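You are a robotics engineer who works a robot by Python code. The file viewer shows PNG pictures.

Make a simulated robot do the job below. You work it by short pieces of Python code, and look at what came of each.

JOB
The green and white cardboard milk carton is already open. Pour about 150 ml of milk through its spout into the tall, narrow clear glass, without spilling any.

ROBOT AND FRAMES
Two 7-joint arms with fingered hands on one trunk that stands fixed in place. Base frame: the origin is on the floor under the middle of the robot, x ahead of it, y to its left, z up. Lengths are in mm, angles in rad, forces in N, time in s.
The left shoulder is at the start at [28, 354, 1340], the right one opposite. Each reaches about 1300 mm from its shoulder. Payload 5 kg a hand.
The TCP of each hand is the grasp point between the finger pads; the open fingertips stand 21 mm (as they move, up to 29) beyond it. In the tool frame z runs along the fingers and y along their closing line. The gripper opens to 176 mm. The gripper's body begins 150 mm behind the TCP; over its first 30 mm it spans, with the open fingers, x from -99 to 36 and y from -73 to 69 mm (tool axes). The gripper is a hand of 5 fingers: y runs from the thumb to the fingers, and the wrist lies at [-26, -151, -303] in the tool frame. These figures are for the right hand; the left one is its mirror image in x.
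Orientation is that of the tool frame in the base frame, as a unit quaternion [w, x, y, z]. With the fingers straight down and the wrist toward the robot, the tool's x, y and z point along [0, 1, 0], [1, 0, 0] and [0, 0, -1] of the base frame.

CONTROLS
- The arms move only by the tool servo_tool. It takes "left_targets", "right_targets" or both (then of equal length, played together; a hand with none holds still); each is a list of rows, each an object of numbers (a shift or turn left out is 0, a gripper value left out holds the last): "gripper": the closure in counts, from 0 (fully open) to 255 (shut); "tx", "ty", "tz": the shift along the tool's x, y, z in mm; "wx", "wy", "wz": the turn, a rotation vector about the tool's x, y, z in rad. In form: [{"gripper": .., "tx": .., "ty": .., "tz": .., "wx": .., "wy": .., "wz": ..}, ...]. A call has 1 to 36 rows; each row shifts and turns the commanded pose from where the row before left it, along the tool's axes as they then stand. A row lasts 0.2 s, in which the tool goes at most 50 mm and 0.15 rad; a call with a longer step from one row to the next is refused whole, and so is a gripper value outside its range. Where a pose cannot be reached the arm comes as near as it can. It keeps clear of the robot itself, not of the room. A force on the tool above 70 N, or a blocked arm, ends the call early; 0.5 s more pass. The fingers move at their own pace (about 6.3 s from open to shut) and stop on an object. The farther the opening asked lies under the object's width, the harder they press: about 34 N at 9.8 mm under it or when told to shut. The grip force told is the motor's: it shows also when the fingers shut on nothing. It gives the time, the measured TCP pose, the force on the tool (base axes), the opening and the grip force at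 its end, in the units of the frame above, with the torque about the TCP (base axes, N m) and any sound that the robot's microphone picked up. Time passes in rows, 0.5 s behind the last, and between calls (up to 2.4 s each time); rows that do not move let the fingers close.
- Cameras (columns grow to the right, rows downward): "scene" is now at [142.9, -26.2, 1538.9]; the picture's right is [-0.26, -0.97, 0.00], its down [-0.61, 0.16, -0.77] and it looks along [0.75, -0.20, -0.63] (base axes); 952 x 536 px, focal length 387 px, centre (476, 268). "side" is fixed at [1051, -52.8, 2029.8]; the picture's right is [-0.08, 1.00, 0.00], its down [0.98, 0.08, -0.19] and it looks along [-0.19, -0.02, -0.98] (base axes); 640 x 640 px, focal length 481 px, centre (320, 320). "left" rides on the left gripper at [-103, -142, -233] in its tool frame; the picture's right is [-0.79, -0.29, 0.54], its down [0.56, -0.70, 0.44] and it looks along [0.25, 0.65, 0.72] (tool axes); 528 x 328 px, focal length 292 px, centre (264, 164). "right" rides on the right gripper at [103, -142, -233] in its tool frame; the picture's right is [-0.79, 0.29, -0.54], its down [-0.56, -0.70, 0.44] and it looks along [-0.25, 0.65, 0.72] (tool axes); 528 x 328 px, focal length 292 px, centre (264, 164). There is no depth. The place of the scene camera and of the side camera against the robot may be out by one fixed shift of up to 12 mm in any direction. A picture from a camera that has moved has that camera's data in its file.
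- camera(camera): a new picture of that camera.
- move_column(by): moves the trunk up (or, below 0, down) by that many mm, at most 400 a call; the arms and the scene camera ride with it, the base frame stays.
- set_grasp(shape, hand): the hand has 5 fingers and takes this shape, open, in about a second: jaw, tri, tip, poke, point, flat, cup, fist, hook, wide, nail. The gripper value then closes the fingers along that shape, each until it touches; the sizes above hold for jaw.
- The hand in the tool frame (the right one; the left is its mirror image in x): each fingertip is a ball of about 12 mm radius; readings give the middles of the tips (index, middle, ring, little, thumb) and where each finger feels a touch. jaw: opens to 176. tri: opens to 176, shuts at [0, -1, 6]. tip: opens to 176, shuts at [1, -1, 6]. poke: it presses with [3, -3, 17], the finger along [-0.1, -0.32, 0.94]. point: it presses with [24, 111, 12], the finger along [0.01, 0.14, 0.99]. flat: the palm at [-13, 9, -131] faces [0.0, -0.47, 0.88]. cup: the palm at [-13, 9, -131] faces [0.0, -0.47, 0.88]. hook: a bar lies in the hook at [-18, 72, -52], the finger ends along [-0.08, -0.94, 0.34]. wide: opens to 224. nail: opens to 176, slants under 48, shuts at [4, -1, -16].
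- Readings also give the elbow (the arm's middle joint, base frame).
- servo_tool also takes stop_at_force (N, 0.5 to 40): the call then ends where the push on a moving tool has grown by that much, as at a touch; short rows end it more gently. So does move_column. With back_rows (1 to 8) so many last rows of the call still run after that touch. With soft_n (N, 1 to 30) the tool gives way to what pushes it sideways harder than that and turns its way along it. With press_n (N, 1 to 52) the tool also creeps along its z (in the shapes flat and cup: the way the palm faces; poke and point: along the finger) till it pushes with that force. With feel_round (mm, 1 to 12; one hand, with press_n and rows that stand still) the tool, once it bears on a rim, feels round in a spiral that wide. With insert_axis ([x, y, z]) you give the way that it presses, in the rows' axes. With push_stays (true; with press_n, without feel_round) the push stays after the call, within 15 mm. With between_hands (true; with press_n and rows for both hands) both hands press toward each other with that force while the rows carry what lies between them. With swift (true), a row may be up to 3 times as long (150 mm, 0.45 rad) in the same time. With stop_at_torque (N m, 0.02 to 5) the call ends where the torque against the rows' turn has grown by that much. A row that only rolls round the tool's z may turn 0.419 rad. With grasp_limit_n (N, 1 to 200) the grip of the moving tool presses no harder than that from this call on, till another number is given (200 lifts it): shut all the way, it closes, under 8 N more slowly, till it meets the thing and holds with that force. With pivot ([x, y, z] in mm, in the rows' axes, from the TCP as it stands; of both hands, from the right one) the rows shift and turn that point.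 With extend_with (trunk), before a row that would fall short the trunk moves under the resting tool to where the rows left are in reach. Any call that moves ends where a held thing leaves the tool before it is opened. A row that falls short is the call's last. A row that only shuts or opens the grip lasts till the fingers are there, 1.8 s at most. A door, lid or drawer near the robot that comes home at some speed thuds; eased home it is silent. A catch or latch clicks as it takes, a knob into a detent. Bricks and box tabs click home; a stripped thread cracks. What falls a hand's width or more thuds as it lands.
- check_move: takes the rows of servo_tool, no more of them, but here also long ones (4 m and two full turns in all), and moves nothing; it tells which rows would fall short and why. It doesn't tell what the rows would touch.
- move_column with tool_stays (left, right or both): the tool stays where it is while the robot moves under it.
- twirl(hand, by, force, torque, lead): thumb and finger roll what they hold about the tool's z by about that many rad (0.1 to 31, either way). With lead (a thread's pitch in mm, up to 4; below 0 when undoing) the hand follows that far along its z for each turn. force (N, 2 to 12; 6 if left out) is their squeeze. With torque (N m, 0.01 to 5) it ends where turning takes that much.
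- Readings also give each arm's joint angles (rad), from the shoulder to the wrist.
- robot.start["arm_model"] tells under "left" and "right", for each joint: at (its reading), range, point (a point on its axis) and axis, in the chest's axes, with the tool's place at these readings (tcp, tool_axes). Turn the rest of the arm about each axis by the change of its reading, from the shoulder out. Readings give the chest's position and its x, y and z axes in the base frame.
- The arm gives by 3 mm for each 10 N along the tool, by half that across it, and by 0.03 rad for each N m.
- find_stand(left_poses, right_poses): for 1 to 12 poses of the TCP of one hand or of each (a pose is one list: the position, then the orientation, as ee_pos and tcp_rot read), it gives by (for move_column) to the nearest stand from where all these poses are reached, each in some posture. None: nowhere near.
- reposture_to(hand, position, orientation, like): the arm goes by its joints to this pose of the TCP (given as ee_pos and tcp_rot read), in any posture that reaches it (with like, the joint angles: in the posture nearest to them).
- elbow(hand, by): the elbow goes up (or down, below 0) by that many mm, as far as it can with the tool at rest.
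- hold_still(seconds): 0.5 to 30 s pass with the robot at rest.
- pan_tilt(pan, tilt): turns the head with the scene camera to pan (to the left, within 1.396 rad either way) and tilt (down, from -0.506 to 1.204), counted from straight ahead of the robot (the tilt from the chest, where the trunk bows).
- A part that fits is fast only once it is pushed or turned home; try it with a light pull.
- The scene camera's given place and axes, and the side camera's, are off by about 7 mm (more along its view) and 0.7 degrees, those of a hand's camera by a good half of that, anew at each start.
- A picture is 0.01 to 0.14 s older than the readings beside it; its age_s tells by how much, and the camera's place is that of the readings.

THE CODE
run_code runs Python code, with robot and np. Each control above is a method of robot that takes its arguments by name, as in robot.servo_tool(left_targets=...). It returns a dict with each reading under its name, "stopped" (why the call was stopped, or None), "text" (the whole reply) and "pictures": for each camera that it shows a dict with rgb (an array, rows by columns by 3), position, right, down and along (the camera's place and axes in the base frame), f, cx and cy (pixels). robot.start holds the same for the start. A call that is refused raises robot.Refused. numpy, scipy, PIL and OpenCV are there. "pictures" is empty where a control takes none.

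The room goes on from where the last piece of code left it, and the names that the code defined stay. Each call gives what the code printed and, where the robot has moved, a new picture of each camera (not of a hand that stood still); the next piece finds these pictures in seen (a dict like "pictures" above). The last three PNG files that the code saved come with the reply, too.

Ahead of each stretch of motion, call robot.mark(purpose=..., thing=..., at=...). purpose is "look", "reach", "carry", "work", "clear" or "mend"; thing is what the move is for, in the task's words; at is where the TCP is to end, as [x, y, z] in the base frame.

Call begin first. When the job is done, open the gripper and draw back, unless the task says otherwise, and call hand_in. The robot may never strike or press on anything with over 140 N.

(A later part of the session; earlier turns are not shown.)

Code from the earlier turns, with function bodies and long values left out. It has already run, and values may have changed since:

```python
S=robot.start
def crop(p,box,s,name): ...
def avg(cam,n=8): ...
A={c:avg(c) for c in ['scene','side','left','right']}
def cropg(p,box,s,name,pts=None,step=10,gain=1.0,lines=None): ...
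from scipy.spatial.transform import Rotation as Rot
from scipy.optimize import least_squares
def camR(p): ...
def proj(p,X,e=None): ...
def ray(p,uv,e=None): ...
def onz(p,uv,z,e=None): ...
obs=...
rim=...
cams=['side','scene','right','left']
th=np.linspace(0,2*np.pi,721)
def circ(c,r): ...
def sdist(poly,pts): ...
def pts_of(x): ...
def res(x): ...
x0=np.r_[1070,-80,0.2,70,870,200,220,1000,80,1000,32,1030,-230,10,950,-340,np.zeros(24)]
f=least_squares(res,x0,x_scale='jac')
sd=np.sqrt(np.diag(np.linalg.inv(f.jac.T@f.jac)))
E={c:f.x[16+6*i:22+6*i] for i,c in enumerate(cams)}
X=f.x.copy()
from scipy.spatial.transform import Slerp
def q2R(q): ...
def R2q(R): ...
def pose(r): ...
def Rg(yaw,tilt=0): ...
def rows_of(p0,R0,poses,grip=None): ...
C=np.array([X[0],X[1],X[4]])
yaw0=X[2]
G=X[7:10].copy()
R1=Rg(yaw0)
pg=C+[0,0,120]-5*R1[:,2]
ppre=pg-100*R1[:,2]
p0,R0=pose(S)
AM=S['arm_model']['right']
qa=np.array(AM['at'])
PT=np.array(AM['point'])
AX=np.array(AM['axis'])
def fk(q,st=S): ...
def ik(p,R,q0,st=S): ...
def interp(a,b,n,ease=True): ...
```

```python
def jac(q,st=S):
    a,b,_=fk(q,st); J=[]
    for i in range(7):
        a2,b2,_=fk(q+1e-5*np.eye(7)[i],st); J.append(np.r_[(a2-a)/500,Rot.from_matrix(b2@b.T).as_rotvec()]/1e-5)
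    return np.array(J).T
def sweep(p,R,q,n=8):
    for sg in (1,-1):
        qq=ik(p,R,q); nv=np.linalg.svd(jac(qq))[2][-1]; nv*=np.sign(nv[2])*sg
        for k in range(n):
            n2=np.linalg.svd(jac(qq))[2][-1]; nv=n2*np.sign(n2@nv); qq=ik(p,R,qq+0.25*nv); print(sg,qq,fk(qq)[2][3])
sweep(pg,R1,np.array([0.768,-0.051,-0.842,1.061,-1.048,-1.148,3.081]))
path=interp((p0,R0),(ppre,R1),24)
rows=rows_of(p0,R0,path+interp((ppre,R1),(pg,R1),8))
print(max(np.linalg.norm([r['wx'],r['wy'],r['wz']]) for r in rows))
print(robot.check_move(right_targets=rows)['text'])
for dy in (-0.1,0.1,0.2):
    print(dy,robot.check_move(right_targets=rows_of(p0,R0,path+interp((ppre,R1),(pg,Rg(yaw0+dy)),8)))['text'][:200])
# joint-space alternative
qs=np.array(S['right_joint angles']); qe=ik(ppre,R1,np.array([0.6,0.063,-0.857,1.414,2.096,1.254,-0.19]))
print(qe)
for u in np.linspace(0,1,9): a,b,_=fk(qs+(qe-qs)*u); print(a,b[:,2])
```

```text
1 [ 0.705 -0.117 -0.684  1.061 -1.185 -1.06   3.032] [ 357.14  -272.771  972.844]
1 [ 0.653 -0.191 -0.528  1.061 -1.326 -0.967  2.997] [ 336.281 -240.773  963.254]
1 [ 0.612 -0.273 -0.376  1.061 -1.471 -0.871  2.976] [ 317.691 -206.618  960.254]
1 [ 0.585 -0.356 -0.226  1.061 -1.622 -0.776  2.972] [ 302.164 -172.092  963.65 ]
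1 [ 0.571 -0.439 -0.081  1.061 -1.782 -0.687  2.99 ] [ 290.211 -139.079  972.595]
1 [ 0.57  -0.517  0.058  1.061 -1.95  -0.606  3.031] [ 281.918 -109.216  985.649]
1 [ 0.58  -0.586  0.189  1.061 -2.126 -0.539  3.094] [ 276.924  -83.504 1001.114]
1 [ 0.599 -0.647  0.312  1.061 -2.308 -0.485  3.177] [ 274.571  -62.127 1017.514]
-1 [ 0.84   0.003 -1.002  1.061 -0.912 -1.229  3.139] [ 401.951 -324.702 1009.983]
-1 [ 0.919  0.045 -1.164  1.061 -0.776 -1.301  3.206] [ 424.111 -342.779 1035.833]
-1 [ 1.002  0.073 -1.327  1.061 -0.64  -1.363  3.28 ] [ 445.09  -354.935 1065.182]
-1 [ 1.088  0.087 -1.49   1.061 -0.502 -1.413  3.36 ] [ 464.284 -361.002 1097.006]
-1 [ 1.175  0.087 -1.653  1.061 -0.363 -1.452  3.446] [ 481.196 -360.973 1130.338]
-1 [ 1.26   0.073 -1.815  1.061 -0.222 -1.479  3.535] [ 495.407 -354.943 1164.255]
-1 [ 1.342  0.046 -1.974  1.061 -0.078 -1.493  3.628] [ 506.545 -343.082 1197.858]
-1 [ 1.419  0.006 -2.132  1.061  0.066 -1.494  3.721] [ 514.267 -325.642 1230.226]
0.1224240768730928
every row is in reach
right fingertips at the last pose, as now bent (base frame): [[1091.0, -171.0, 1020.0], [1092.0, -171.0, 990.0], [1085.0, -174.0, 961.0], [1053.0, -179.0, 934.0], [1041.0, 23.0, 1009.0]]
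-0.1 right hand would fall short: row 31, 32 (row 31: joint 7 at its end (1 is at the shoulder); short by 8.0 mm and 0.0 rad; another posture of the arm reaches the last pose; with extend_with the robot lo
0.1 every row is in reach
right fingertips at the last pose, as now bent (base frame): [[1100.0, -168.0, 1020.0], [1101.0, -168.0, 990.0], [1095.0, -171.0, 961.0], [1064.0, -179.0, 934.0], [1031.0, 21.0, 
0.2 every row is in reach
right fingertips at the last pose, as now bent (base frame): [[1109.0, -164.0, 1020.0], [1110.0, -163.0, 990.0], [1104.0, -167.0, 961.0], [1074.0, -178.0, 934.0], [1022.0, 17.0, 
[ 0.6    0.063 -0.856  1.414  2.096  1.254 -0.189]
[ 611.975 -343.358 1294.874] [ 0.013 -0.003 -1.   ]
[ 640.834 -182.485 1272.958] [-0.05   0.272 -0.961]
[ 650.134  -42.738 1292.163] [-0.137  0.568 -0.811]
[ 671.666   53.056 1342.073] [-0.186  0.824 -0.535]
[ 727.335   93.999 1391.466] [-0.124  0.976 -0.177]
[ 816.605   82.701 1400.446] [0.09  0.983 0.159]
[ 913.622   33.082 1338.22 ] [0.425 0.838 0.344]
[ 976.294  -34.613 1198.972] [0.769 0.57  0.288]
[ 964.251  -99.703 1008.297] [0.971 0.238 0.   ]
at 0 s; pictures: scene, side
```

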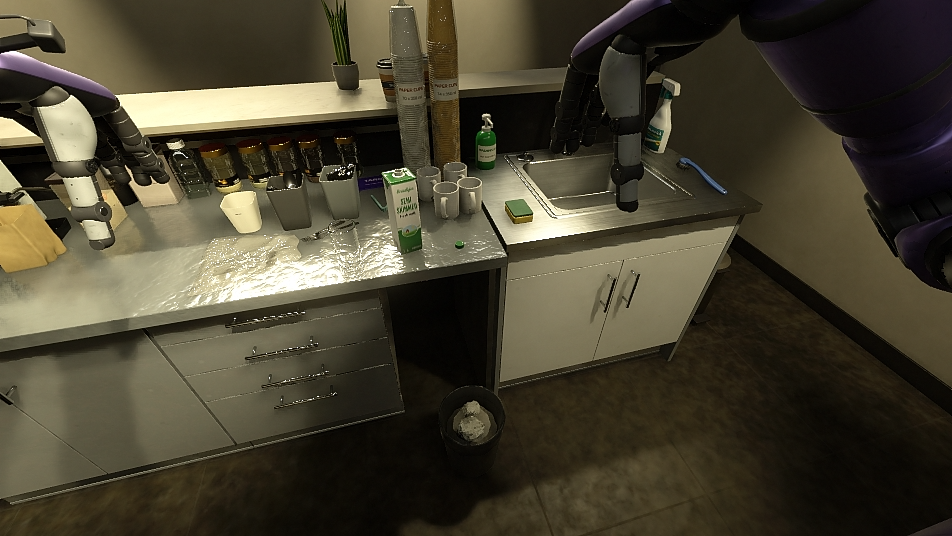

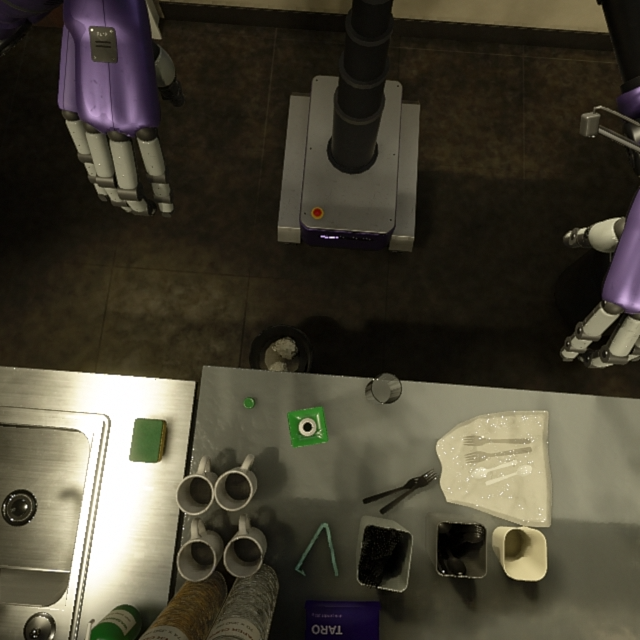

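```python
def Rp(yaw,pitch): return Rg(yaw)@Rot.from_euler('y',-pitch).as_matrix()
print(Rp(0,0.2)[:,2])
for dz in (0,-100,-200):
    st={'chest axes':Rot.from_euler('y',0.0589).as_matrix().T,'chest position':np.array([45.6,0,1340+dz])}
    for pit in (-5,0,5,10,15,20):
        R=Rp(yaw0,np.radians(pit)); q=ik(pg,R,np.array([0.768,-0.051,-0.842,1.061,-1.048,-1.148,3.081]),st)
        best=[]
        for sg in (1,-1):
            qq=q.copy(); nv=np.linalg.svd(jac(qq,st))[2][-1]; nv*=np.sign(nv[2])*sg
            for k in range(6):
                n2=np.linalg.svd(jac(qq,st))[2][-1]; nv=n2*np.sign(n2@nv); qq=ik(pg,R,qq+0.2*nv,st); best.append(qq)
        b=min(best,key=lambda a:a[6]); print(dz,pit,q,b)
```

```text
[ 0.98   0.    -0.199]
0 -5 [ 0.754 -0.04  -0.871  1.068 -1.138 -1.166  3.2  ] [ 0.586 -0.271 -0.381  1.068 -1.603 -0.865  3.128]
0 0 [ 0.747 -0.035 -0.843  1.133 -1.05  -1.172  3.05 ] [ 0.55  -0.358 -0.24   1.133 -1.606 -0.778  2.933]
0 5 [ 0.745 -0.037 -0.812  1.184 -0.966 -1.188  2.907] [ 0.535 -0.459 -0.096  1.184 -1.607 -0.7    2.733]
0 10 [ 0.748 -0.046 -0.779  1.222 -0.89  -1.213  2.77 ] [ 0.543 -0.492 -0.065  1.222 -1.498 -0.721  2.537]
0 15 [ 0.755 -0.061 -0.742  1.247 -0.822 -1.245  2.64 ] [ 0.56  -0.524 -0.031  1.247 -1.409 -0.757  2.361]
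0 20 [ 0.767 -0.082 -0.704  1.259 -0.765 -1.282  2.518] [ 0.587 -0.556  0.005  1.259 -1.344 -0.805  2.21 ]
-100 -5 [ 0.79  -0.024 -0.822  1.239 -1.045 -1.198  2.995] [ 0.58  -0.377 -0.239  1.239 -1.571 -0.772  2.858]
-100 0 [ 0.788 -0.03  -0.79   1.286 -0.965 -1.216  2.855] [ 0.565 -0.488 -0.099  1.286 -1.567 -0.693  2.655]
-100 5 [ 0.791 -0.042 -0.756  1.321 -0.891 -1.243  2.72 ] [ 0.575 -0.523 -0.068  1.321 -1.461 -0.718  2.461]
-100 10 [ 0.798 -0.061 -0.718  1.344 -0.827 -1.276  2.592] [ 0.595 -0.558 -0.035  1.344 -1.377 -0.758  2.289]
-100 15 [ 0.809 -0.085 -0.678  1.355 -0.773 -1.315  2.471] [ 0.623 -0.593  0.002  1.355 -1.318 -0.808  2.141]
-100 20 [ 0.825 -0.115 -0.635  1.355 -0.73  -1.358  2.356] [ 0.66  -0.627  0.045  1.355 -1.282 -0.865  2.015]
-200 -5 [ 0.849 -0.034 -0.766  1.351 -0.963 -1.233  2.815] [ 0.622 -0.518 -0.093  1.351 -1.539 -0.687  2.598]
-200 0 [ 0.852 -0.05  -0.73   1.383 -0.893 -1.26   2.681] [ 0.634 -0.555 -0.062  1.383 -1.436 -0.716  2.406]
-200 5 [ 0.859 -0.072 -0.691  1.405 -0.832 -1.295  2.554] [ 0.656 -0.592 -0.027  1.405 -1.358 -0.758  2.237]
-200 10 [ 0.871 -0.099 -0.649  1.415 -0.781 -1.334  2.432] [ 0.686 -0.629  0.012  1.415 -1.304 -0.809  2.091]
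-200 15 [ 0.887 -0.131 -0.605  1.414 -0.742 -1.377  2.318] [ 0.726 -0.665  0.057  1.414 -1.274 -0.866  1.967]
-200 20 [ 0.907 -0.167 -0.557  1.402 -0.715 -1.423  2.21 ] [ 0.775 -0.7    0.108  1.402 -1.263 -0.925  1.862]
at 0 s; pictures: none, as the robot has not moved
```

```python
PIT=np.radians(8); R1=Rp(yaw0,PIT); fw=Rg(yaw0)[:,2]
pg=C+[0,0,118]; ppre=pg-95*fw+[0,0,10]
n=22; s=np.arange(1,n+1)/n; s=s*s*(3-2*s)
ctl=ppre-130*fw+[0,0,50]; sl=Slerp([0,1],Rot.from_matrix([R0,R1]))
path=[((1-u)**2*p0+2*u*(1-u)*ctl+u*u*ppre,sl(min(u,1)).as_matrix()) for u in s]
rows=rows_of(p0,R0,path,grip=np.linspace(0,70,n))
def mx(rows): return max(np.linalg.norm([r['tx'],r['ty'],r['tz']]) for r in rows),max(np.linalg.norm([r['wx'],r['wy'],r['wz']]) for r in rows)
print(mx(rows))
t=robot.check_move(right_targets=rows)['text']; print(t)
assert t.startswith('every row')
robot.mark(purpose='reach',thing='milk carton',at=ppre.tolist())
r=robot.servo_tool(right_targets=rows); cmd=path[-1]
print(r['text']); print(ppre,R2q(R1))
```

```text
(np.float64(37.77426659792844), np.float64(0.12726090201583948))
every row is in reach
right fingertips at the last pose, as now bent (base frame): [[1005.0, -193.0, 1027.0], [1002.0, -194.0, 997.0], [991.0, -197.0, 969.0], [956.0, -203.0, 947.0], [953.0, 2.0, 1016.0]]
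clock: 5.5
left_ee_pos: [811.5, 364.3, 1229.4]
left_tcp_rot: [-0.002, 0.707, 0.708, -0.001]
left_force: [0.0, 0.0, 0.1]
left_torque: [-0.03, 0.0, 0.01]
left_width: 175.6
left_gripper_force: 0.0
left_shape: jaw
left_fingertips: [[-11.0, 100.1, 6.1], [19.2, 100.5, 7.6], [48.0, 100.9, -0.2], [74.9, 97.2, -31.1], [0.1, -101.0, 3.6]]
left_joint angles: [1.131, 0.496, -0.387, 1.829, 0.667, -2.018, 0.511]
left_elbow: [439.2, 576.6, 1169.3]
right_ee_pos: [975.0, -96.4, 1016.6]
right_tcp_rot: [-0.079, 0.749, 0.091, 0.651]
right_force: [-0.1, -0.5, 0.3]
right_torque: [0.0, -0.01, 0.03]
right_width: 129.7
right_gripper_force: 0.1
right_shape: jaw
right_fingertips: [[9.2, 77.3, 6.9], [-18.9, 75.9, 7.0], [-48.0, 76.5, 0.6], [-73.5, 77.9, -22.9], [0.1, -78.2, 5.5]]
right_joint angles: [0.792, 0.18, -1.091, 1.517, -0.705, -1.489, 2.89]
right_elbow: [380.9, -411.5, 992.6]
right joints allow a turn about the tool's z of: [1.396, -3.84]
trunk travel left (down, up): [-499.0, 302.0]
chest position: [26.0, 0.4, 1340.5]
chest axes: [[0.999, -0.0001, -0.0443], [0.0001, 1.0, -0.0001], [0.0443, 0.0001, 0.999]]
head pan, tilt: [-0.26, 0.67]
[ 973.963  -97.319 1016.297] [np.float64(-0.07878625370122251), np.float64(0.7492477363485462), np.float64(0.0906332171811857), np.float64(0.6513111205466201)]
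at 6 s; pictures: scene, right, side
```

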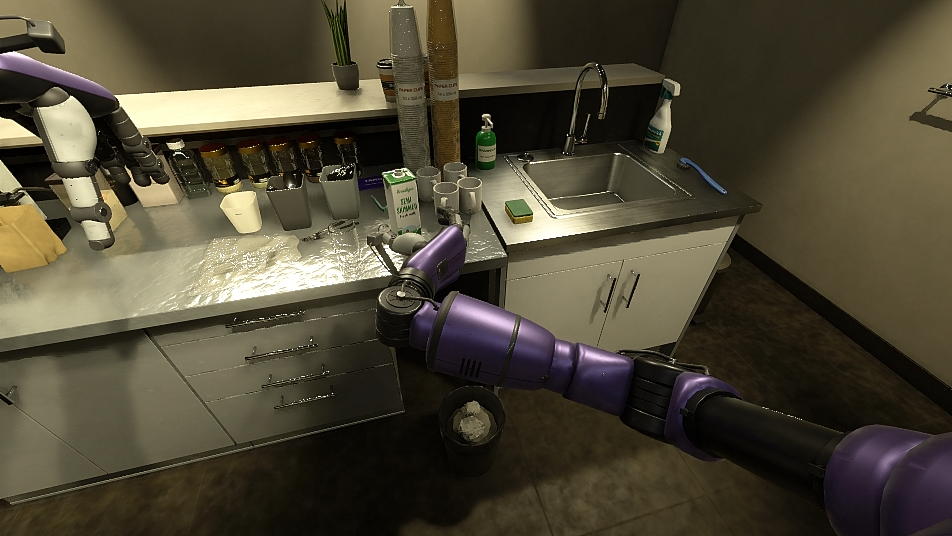

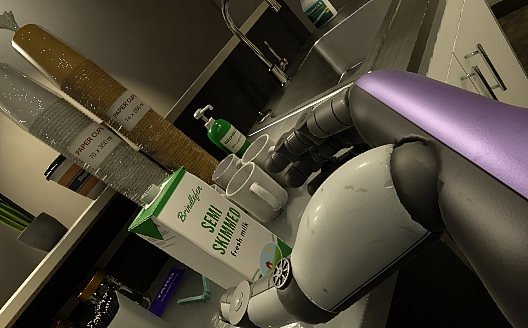

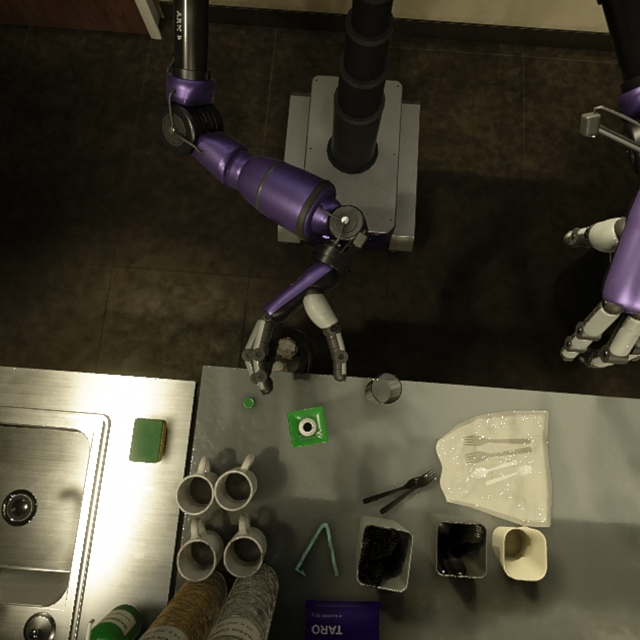

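```python
B={c:avg(c,6) for c in ['side','right','scene']}; rB=r
D=pts_of(X)
cropg(B['right'],(115,155,305,305),6,'a.png',pts=proj(B['right'],np.array(list(D.values())),E['right']))
cropg(B['right'],(120,160,200,245),12,'c.png',pts=proj(B['right'],np.array(list(D.values())),E['right']))
p,R=pose(r); tips=p+np.array(r['right_fingertips'])@R.T; print(tips)
cropg(B['side'],(235,330,410,455),7,'b.png',pts=proj(B['side'],np.r_[tips,np.array(list(D.values()))],E['side']),gain=1.4)
```

```text
[[1001.379 -169.51  1024.76 ]
 [ 997.34  -169.068  996.92 ]
 [ 987.394 -172.142  968.995]
 [ 961.686 -179.924  947.019]
 [ 961.585  -19.166 1015.922]]
at 6 s; pictures: a.png, c.png, b.png
```

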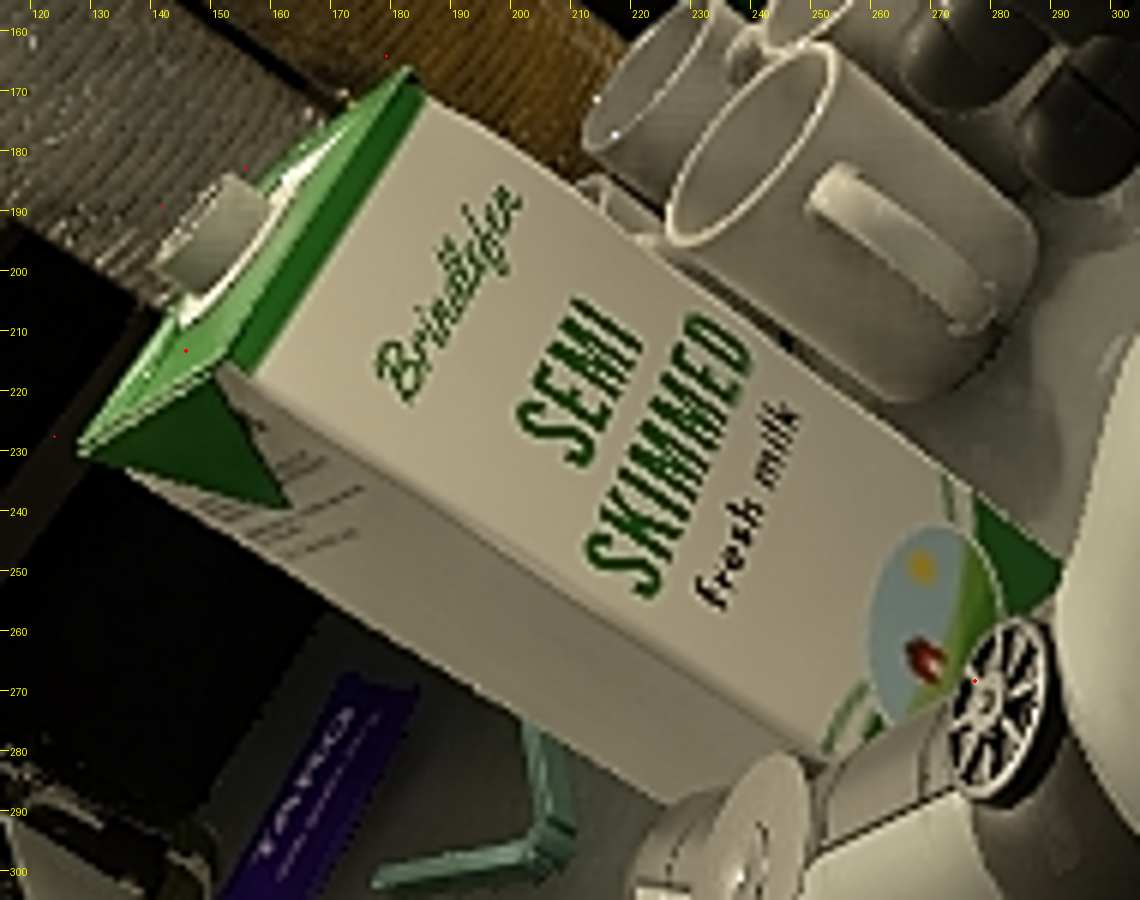

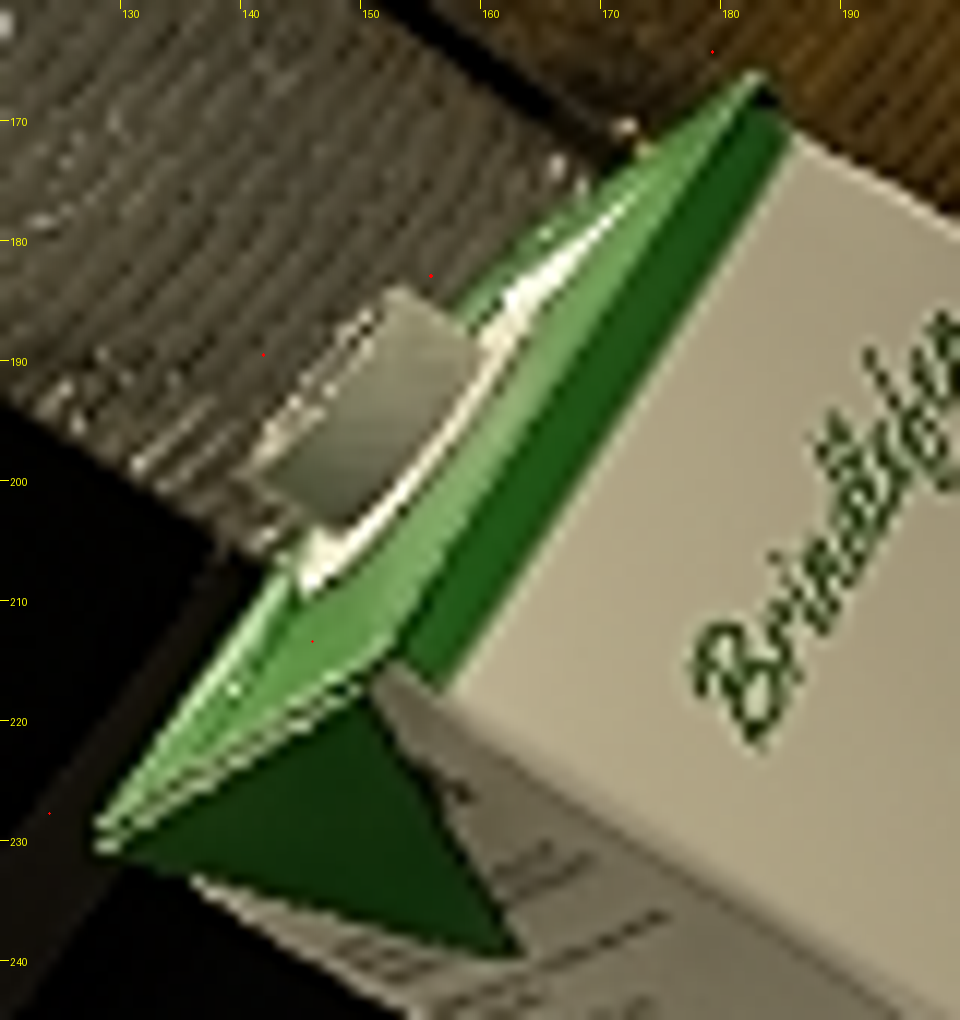

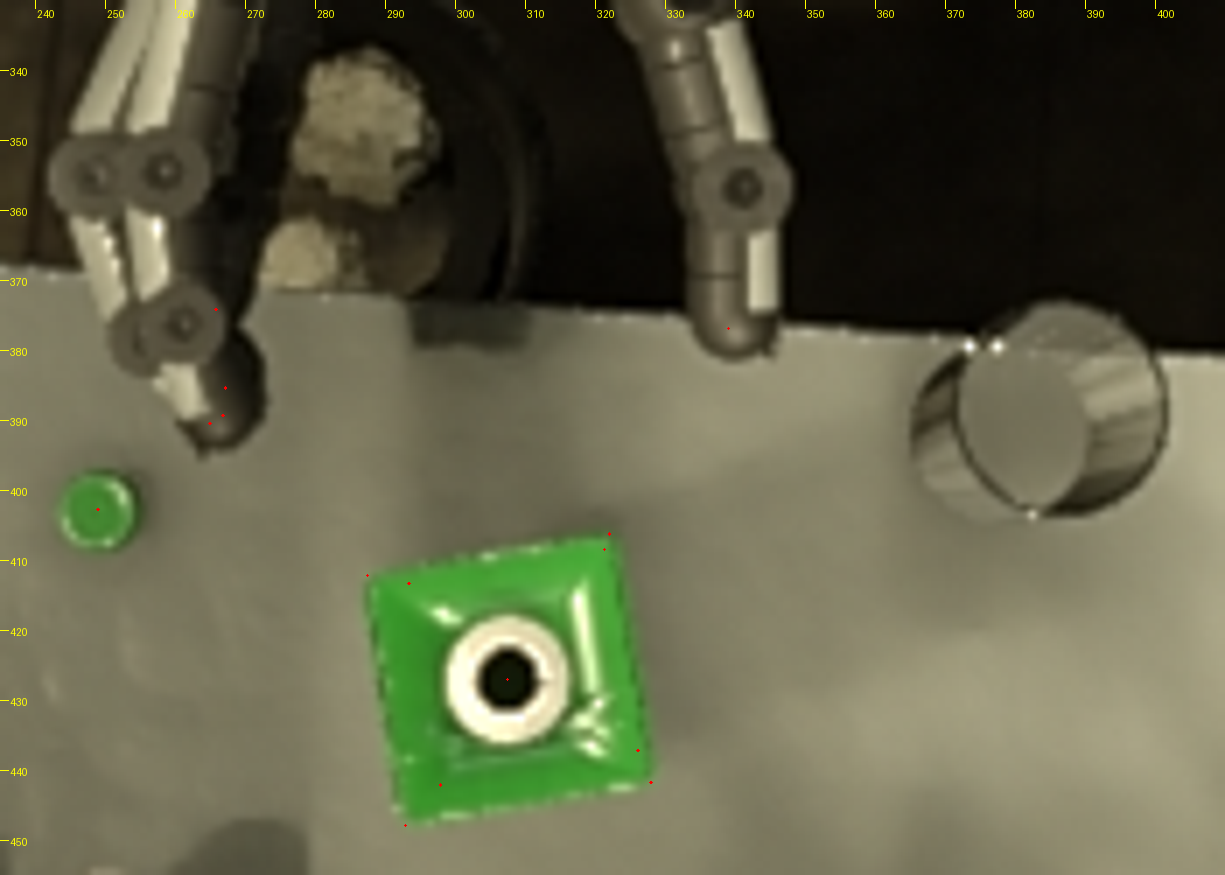

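```python
obs2={'tFR':(182.9,165.8),'tFL':(152.3,214.0),'tBL':(127.6,230),'sp':(146.5,191.7)}
tipsB=tips.copy()
def res2(x):
    r=list(res(x)); D=pts_of(x); e=x[28:34]
    for n,uv in obs2.items(): r+=list((proj(B['right'],D[n],e)[0]-uv)/0.8)
    r+=list((proj(B['side'],tipsB[[0,4]],x[16:22])-np.array([(265.3,389),(339.6,375.5)])).ravel()/1.0)
    return np.array(r)
f=least_squares(res2,X,x_scale='jac'); sd=np.sqrt(np.diag(np.linalg.inv(f.jac.T@f.jac)))
print(f.cost,len(f.fun)); print(f.x[:16]); print(sd[:16]); print(f.x[16:].reshape(4,6)); print(f.fun[-12:])
E={c:f.x[16+6*i:22+6*i] for i,c in enumerate(cams)}; X=f.x.copy()
for uv in [(251,455),(204,457),(236,488),(195,495)]: print(onz(B['side'],uv,X[4]+85,E['side']))
```

```text
42.32191163920682 122
[1069.319  -74.892    0.248   66.15   881.596  219.704  231.826  980.857   79.466 1028.194   31.184 1029.315 -219.627    8.583  949.643 -338.983]
[1.463 0.97  0.007 0.434 2.407 1.366 1.498 1.408 1.092 1.923 0.22  1.975 1.387 2.119 2.313 2.135]
[[-2.687  0.343  5.743  0.005  0.003  0.002]
 [ 1.446  3.028 -4.751  0.003  0.003 -0.004]
 [-3.281  2.743  1.184 -0.007 -0.005 -0.005]
 [-2.318 -1.864  0.449 -0.001 -0.005 -0.002]]
[ 0.612  0.021 -1.464  1.143  0.855 -0.961 -0.077 -0.535  0.038 -0.04  -0.302  0.063]
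[1139.126 -192.821  966.596]
[1150.721 -291.692  966.596]
[1207.877 -217.183  966.596]
[1228.176 -300.968  966.596]
at 6 s; pictures: none, as the robot has not moved
```

```python
def show(r):
    print('\n'.join(l for l in r['text'].split('\n') if not l.startswith(('left','chest axes','trunk','head'))))
z0r=robot.hold_still(seconds=3); show(z0r)
C=np.array([X[0],X[1],X[4]]); yaw0=X[2]; G=X[7:10].copy()
R1=Rp(yaw0,PIT); fw=Rg(yaw0)[:,2]; pg=C+[0,0,110]+4*fw
cur=pose(z0r)
path=interp(cur,(pg,R1),9)
rows=rows_of(*cur,path,grip=list(np.linspace(70,110,9)))+[dict(gripper=255)]
t=robot.check_move(right_targets=rows)['text']; print(t); assert t.startswith('every row')
robot.mark(purpose='reach',thing='milk carton',at=pg.tolist())
r=robot.servo_tool(right_targets=rows,grasp_limit_n=15); show(r); print(pg,R2q(R1)); rG=r
```

```text
clock: 8.6
right_ee_pos: [975.3, -96.4, 1016.4]
right_tcp_rot: [-0.08, 0.749, 0.091, 0.652]
right_force: [-0.1, 0.1, 0.8]
right_mean force: [-0.14, 0.09, -0.02]
right_torque: [0.01, 0.01, 0.01]
right_width: 129.7
right_gripper_force: 0.0
right_shape: jaw
right_fingertips: [[9.2, 77.3, 6.9], [-18.9, 75.9, 7.0], [-48.0, 76.5, 0.6], [-73.5, 77.9, -22.9], [0.1, -78.2, 5.5]]
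right_joint angles: [0.792, 0.18, -1.091, 1.515, -0.707, -1.489, 2.892]
right_elbow: [380.9, -411.5, 992.6]
chest position: [26.1, 0.4, 1340.4]
every row is in reach
right fingertips at the last pose, as now bent (base frame): [[1098.0, -148.0, 1001.0], [1094.0, -148.0, 972.0], [1084.0, -152.0, 944.0], [1058.0, -159.0, 922.0], [1057.0, 2.0, 991.0]]
clock: 12.8
right_ee_pos: [1071.8, -75.0, 991.0]
right_tcp_rot: [-0.077, 0.749, 0.092, 0.652]
right_force: [1.9, -0.7, 0.5]
right_torque: [-0.14, -0.09, 0.0]
right_width: 63.7
right_gripper_force: 14.9
right_shape: jaw
right_fingertips: [[10.5, 44.1, 7.2], [-19.8, 44.1, 7.2], [-47.9, 45.5, -0.1], [-74.7, 42.9, -21.3], [0.3, -45.3, 5.0]]
right_touch: [[10.1, 34.3, 7.5], [-20.4, 34.3, 7.0], [-47.3, 35.1, 0.5], -, [0.8, -33.7, 5.0]]
right_joint angles: [0.897, 0.051, -1.082, 1.145, -0.703, -1.314, 3.0]
right_elbow: [417.9, -348.8, 1029.3]
right joints allow a turn about the tool's z of: [1.222, -6.283]
chest position: [26.4, 0.3, 1339.6]
[1073.197  -73.911  991.596] [np.float64(-0.08103566477916038), np.float64(0.748930183751294), np.float64(0.0932208686200984), np.float64(0.6510350762852696)]
at 13 s; pictures: scene, right, side
```

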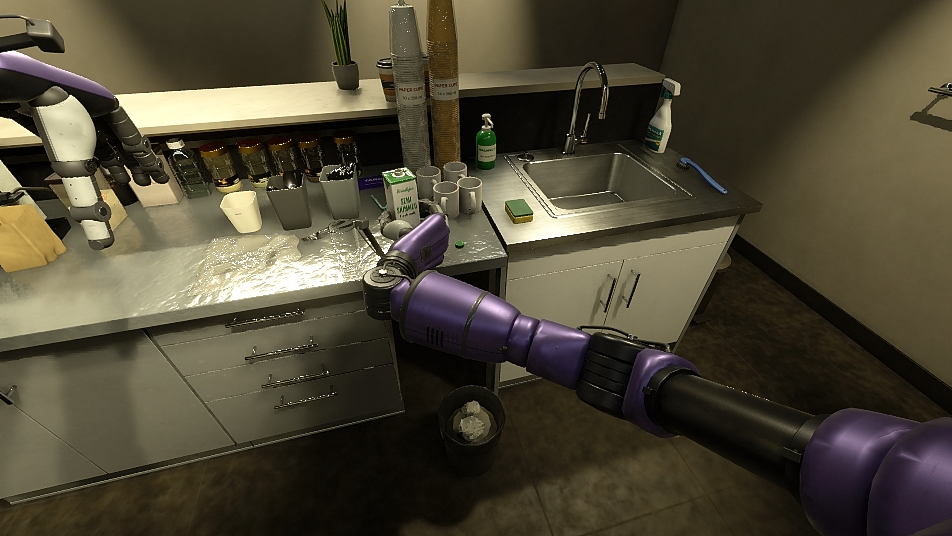

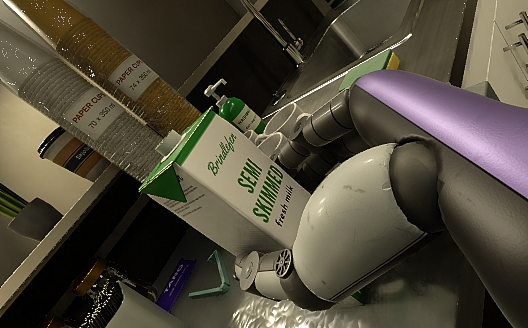

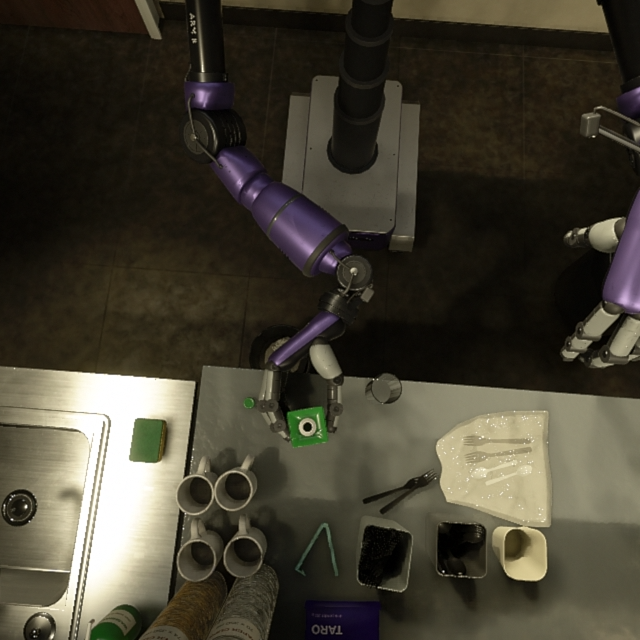

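```python
H0=avg('right',6)
cur=pose(rG); pG,RGr=cur
n=8; s=np.arange(1,n+1)/n; s=s*s*(3-2*s)
end=pG+[-22,0,70]; ctl=pG+[0,0,55]
path=[((1-u)**2*pG+2*u*(1-u)*ctl+u*u*end,RGr) for u in s]
rows=rows_of(*cur,path)
t=robot.check_move(right_targets=rows)['text']; assert t.startswith('every row'),t
robot.mark(purpose='carry',thing='milk carton',at=end.tolist())
r=robot.servo_tool(right_targets=rows); show(r)
W0=robot.hold_still(seconds=6); show(W0); print(W0['right_mean force'],W0.get('left_mean force'))
H1=avg('right',6)
cropg(H0,(130,100,230,215),9,'a.png'); cropg(H1,(130,100,230,215),9,'b.png')
```

```text
clock: 15.4
right_ee_pos: [1049.7, -76.1, 1061.9]
right_tcp_rot: [-0.077, 0.75, 0.092, 0.651]
right_force: [-0.8, -0.5, -8.4]
right_torque: [0.0, 0.03, -0.03]
right_width: 61.6
right_gripper_force: 14.6
right_shape: jaw
right_fingertips: [[10.0, 43.2, 6.7], [-19.8, 44.1, 7.2], [-48.6, 43.9, -0.7], [-74.0, 42.7, -20.7], [-1.2, -44.7, 5.0]]
right_touch: [[10.7, 34.3, 7.4], [-20.1, 32.9, 7.1], [-47.7, 33.3, -0.1], -, [-0.4, -34.7, 5.0]]
right_joint angles: [0.895, 0.084, -1.026, 1.33, -0.674, -1.396, 2.854]
right_elbow: [420.7, -361.3, 1030.5]
right joints allow a turn about the tool's z of: [1.222, -6.283]
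chest position: [27.1, -0.7, 1340.8]
clock: 21.4
right_ee_pos: [1050.0, -75.7, 1062.2]
right_tcp_rot: [-0.077, 0.75, 0.092, 0.651]
right_force: [0.1, -0.2, -8.7]
right_mean force: [-0.1, 0.01, -8.91]
right_torque: [-0.02, -0.03, 0.0]
right_width: 62.5
right_gripper_force: 14.9
right_shape: jaw
right_fingertips: [[10.0, 43.2, 6.7], [-18.2, 43.0, 7.5], [-48.0, 42.8, 0.0], [-74.0, 42.7, -20.7], [0.2, -44.6, 5.2]]
right_touch: [[9.7, 33.8, 6.3], [-18.4, 31.8, 7.4], [-48.4, 32.1, -0.8], -, [0.0, -34.0, 5.0]]
right_joint angles: [0.895, 0.082, -1.026, 1.328, -0.674, -1.396, 2.855]
right_elbow: [420.7, -361.3, 1030.5]
chest position: [27.1, -0.7, 1340.8]
[-0.1, 0.01, -8.91] [0.16, 0.08, 0.0]
at 21 s; pictures: scene, right, side, a.png, b.png
```

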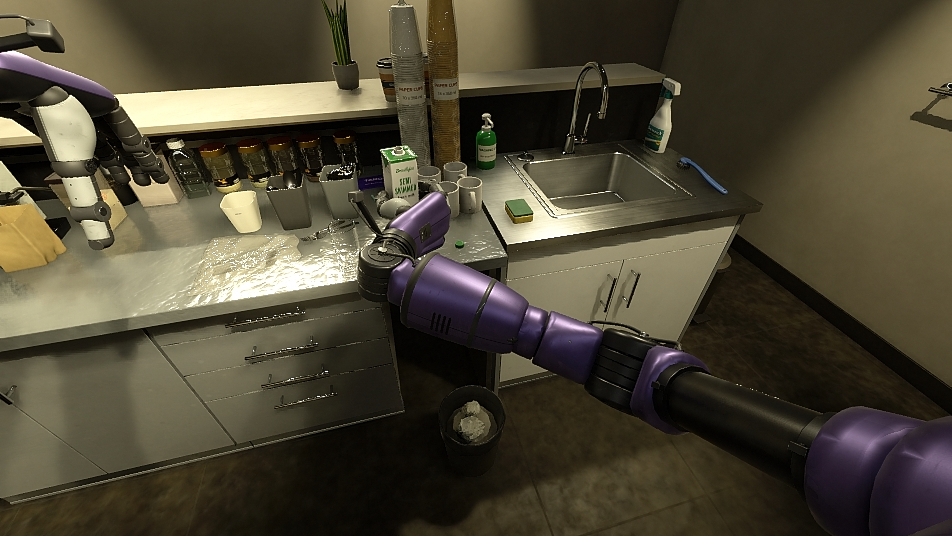

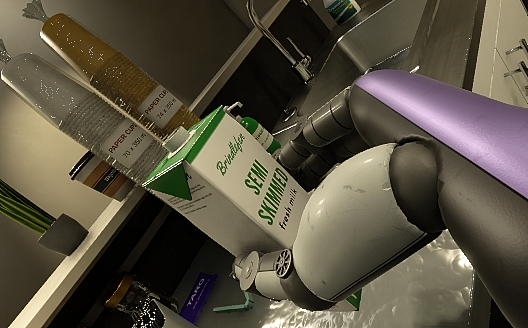

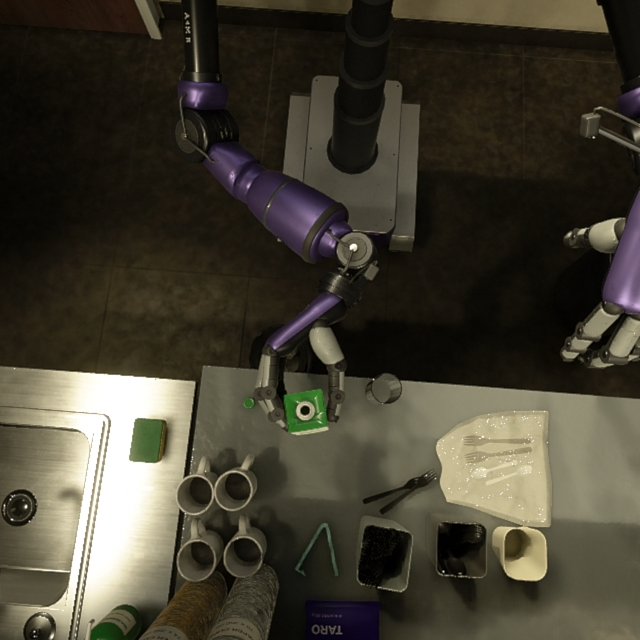

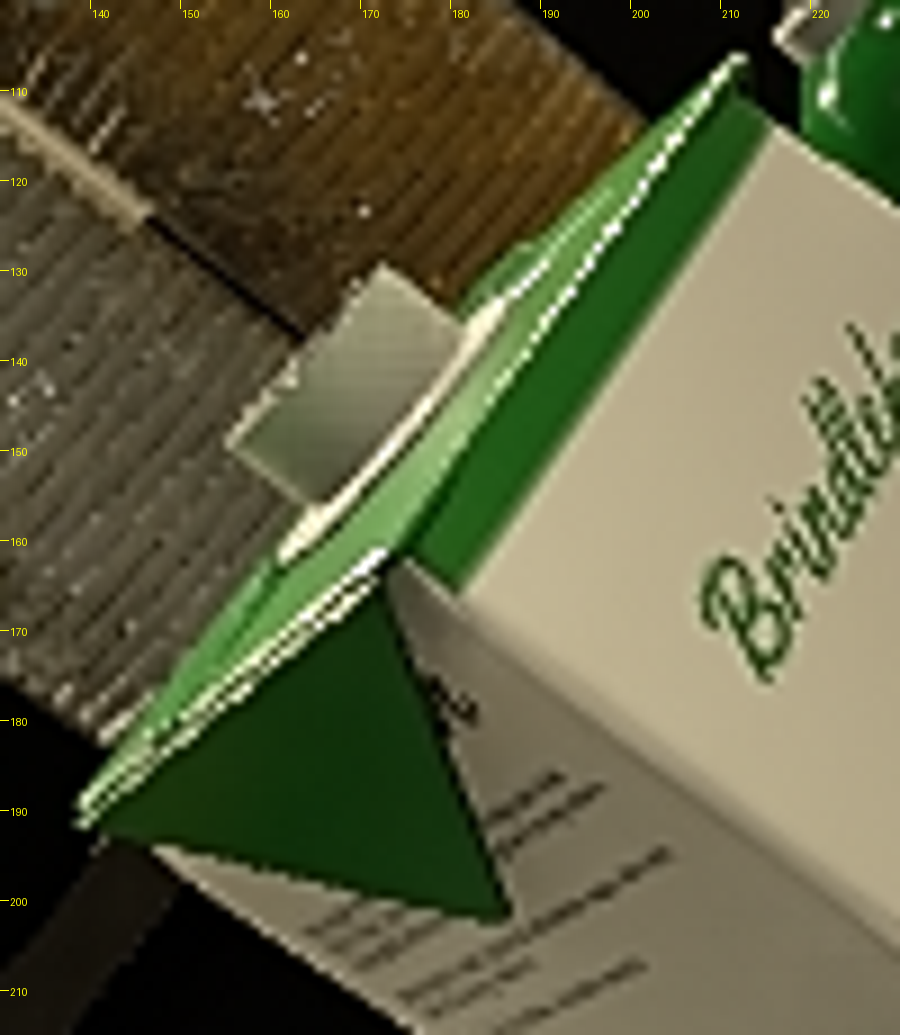

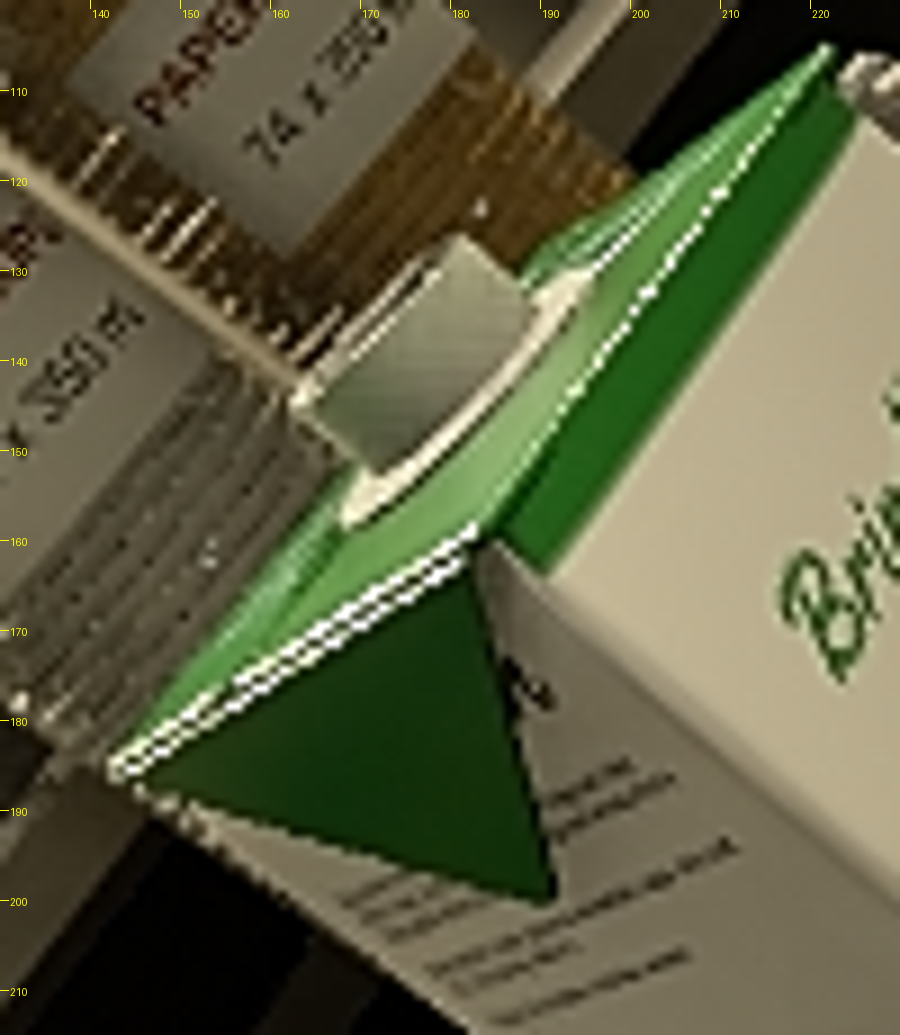

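```python
rL=r
cropg(rL['pictures']['right'],(130,100,230,215),9,'a.png')
L={c:avg(c,6) for c in ['side','left','scene']}
cropg(L['side'],(260,360,410,450),8,'b.png',gain=1.4)
cropg(L['scene'],(345,135,450,230),10,'c.png',gain=1.0)
print(robot.camera(camera='right').get('clock'))
```

```text
Traceback (most recent call last):
  File "code14", line 3, in <module>
    cropg(rL['pictures']['right'],(130,100,230,215),9,'a.png')
          ~~~~~~~~~~~~~~^^^^^^^^^
KeyError: 'right'
at 21 s; pictures: none, as the robot has not moved
```

```python
print(rL['pictures'].keys())
L={c:avg(c,6) for c in ['side','left','scene']}
cropg(L['side'],(260,360,410,450),8,'b.png',gain=1.4)
cropg(L['scene'],(345,135,450,230),10,'c.png',gain=1.0)
H2=avg('right',4)
print(np.abs(H2['rgb']-H1['rgb'])[100:250,140:320].mean(), np.abs(H0['rgb']-H1['rgb'])[100:250,140:320].mean())
cropg(L['left'],(400,0,528,160),7,'a.png',gain=1.4)
```

```text
dict_keys([])
3.298117283950617 32.24720781893004
at 21 s; pictures: b.png, c.png, a.png
```

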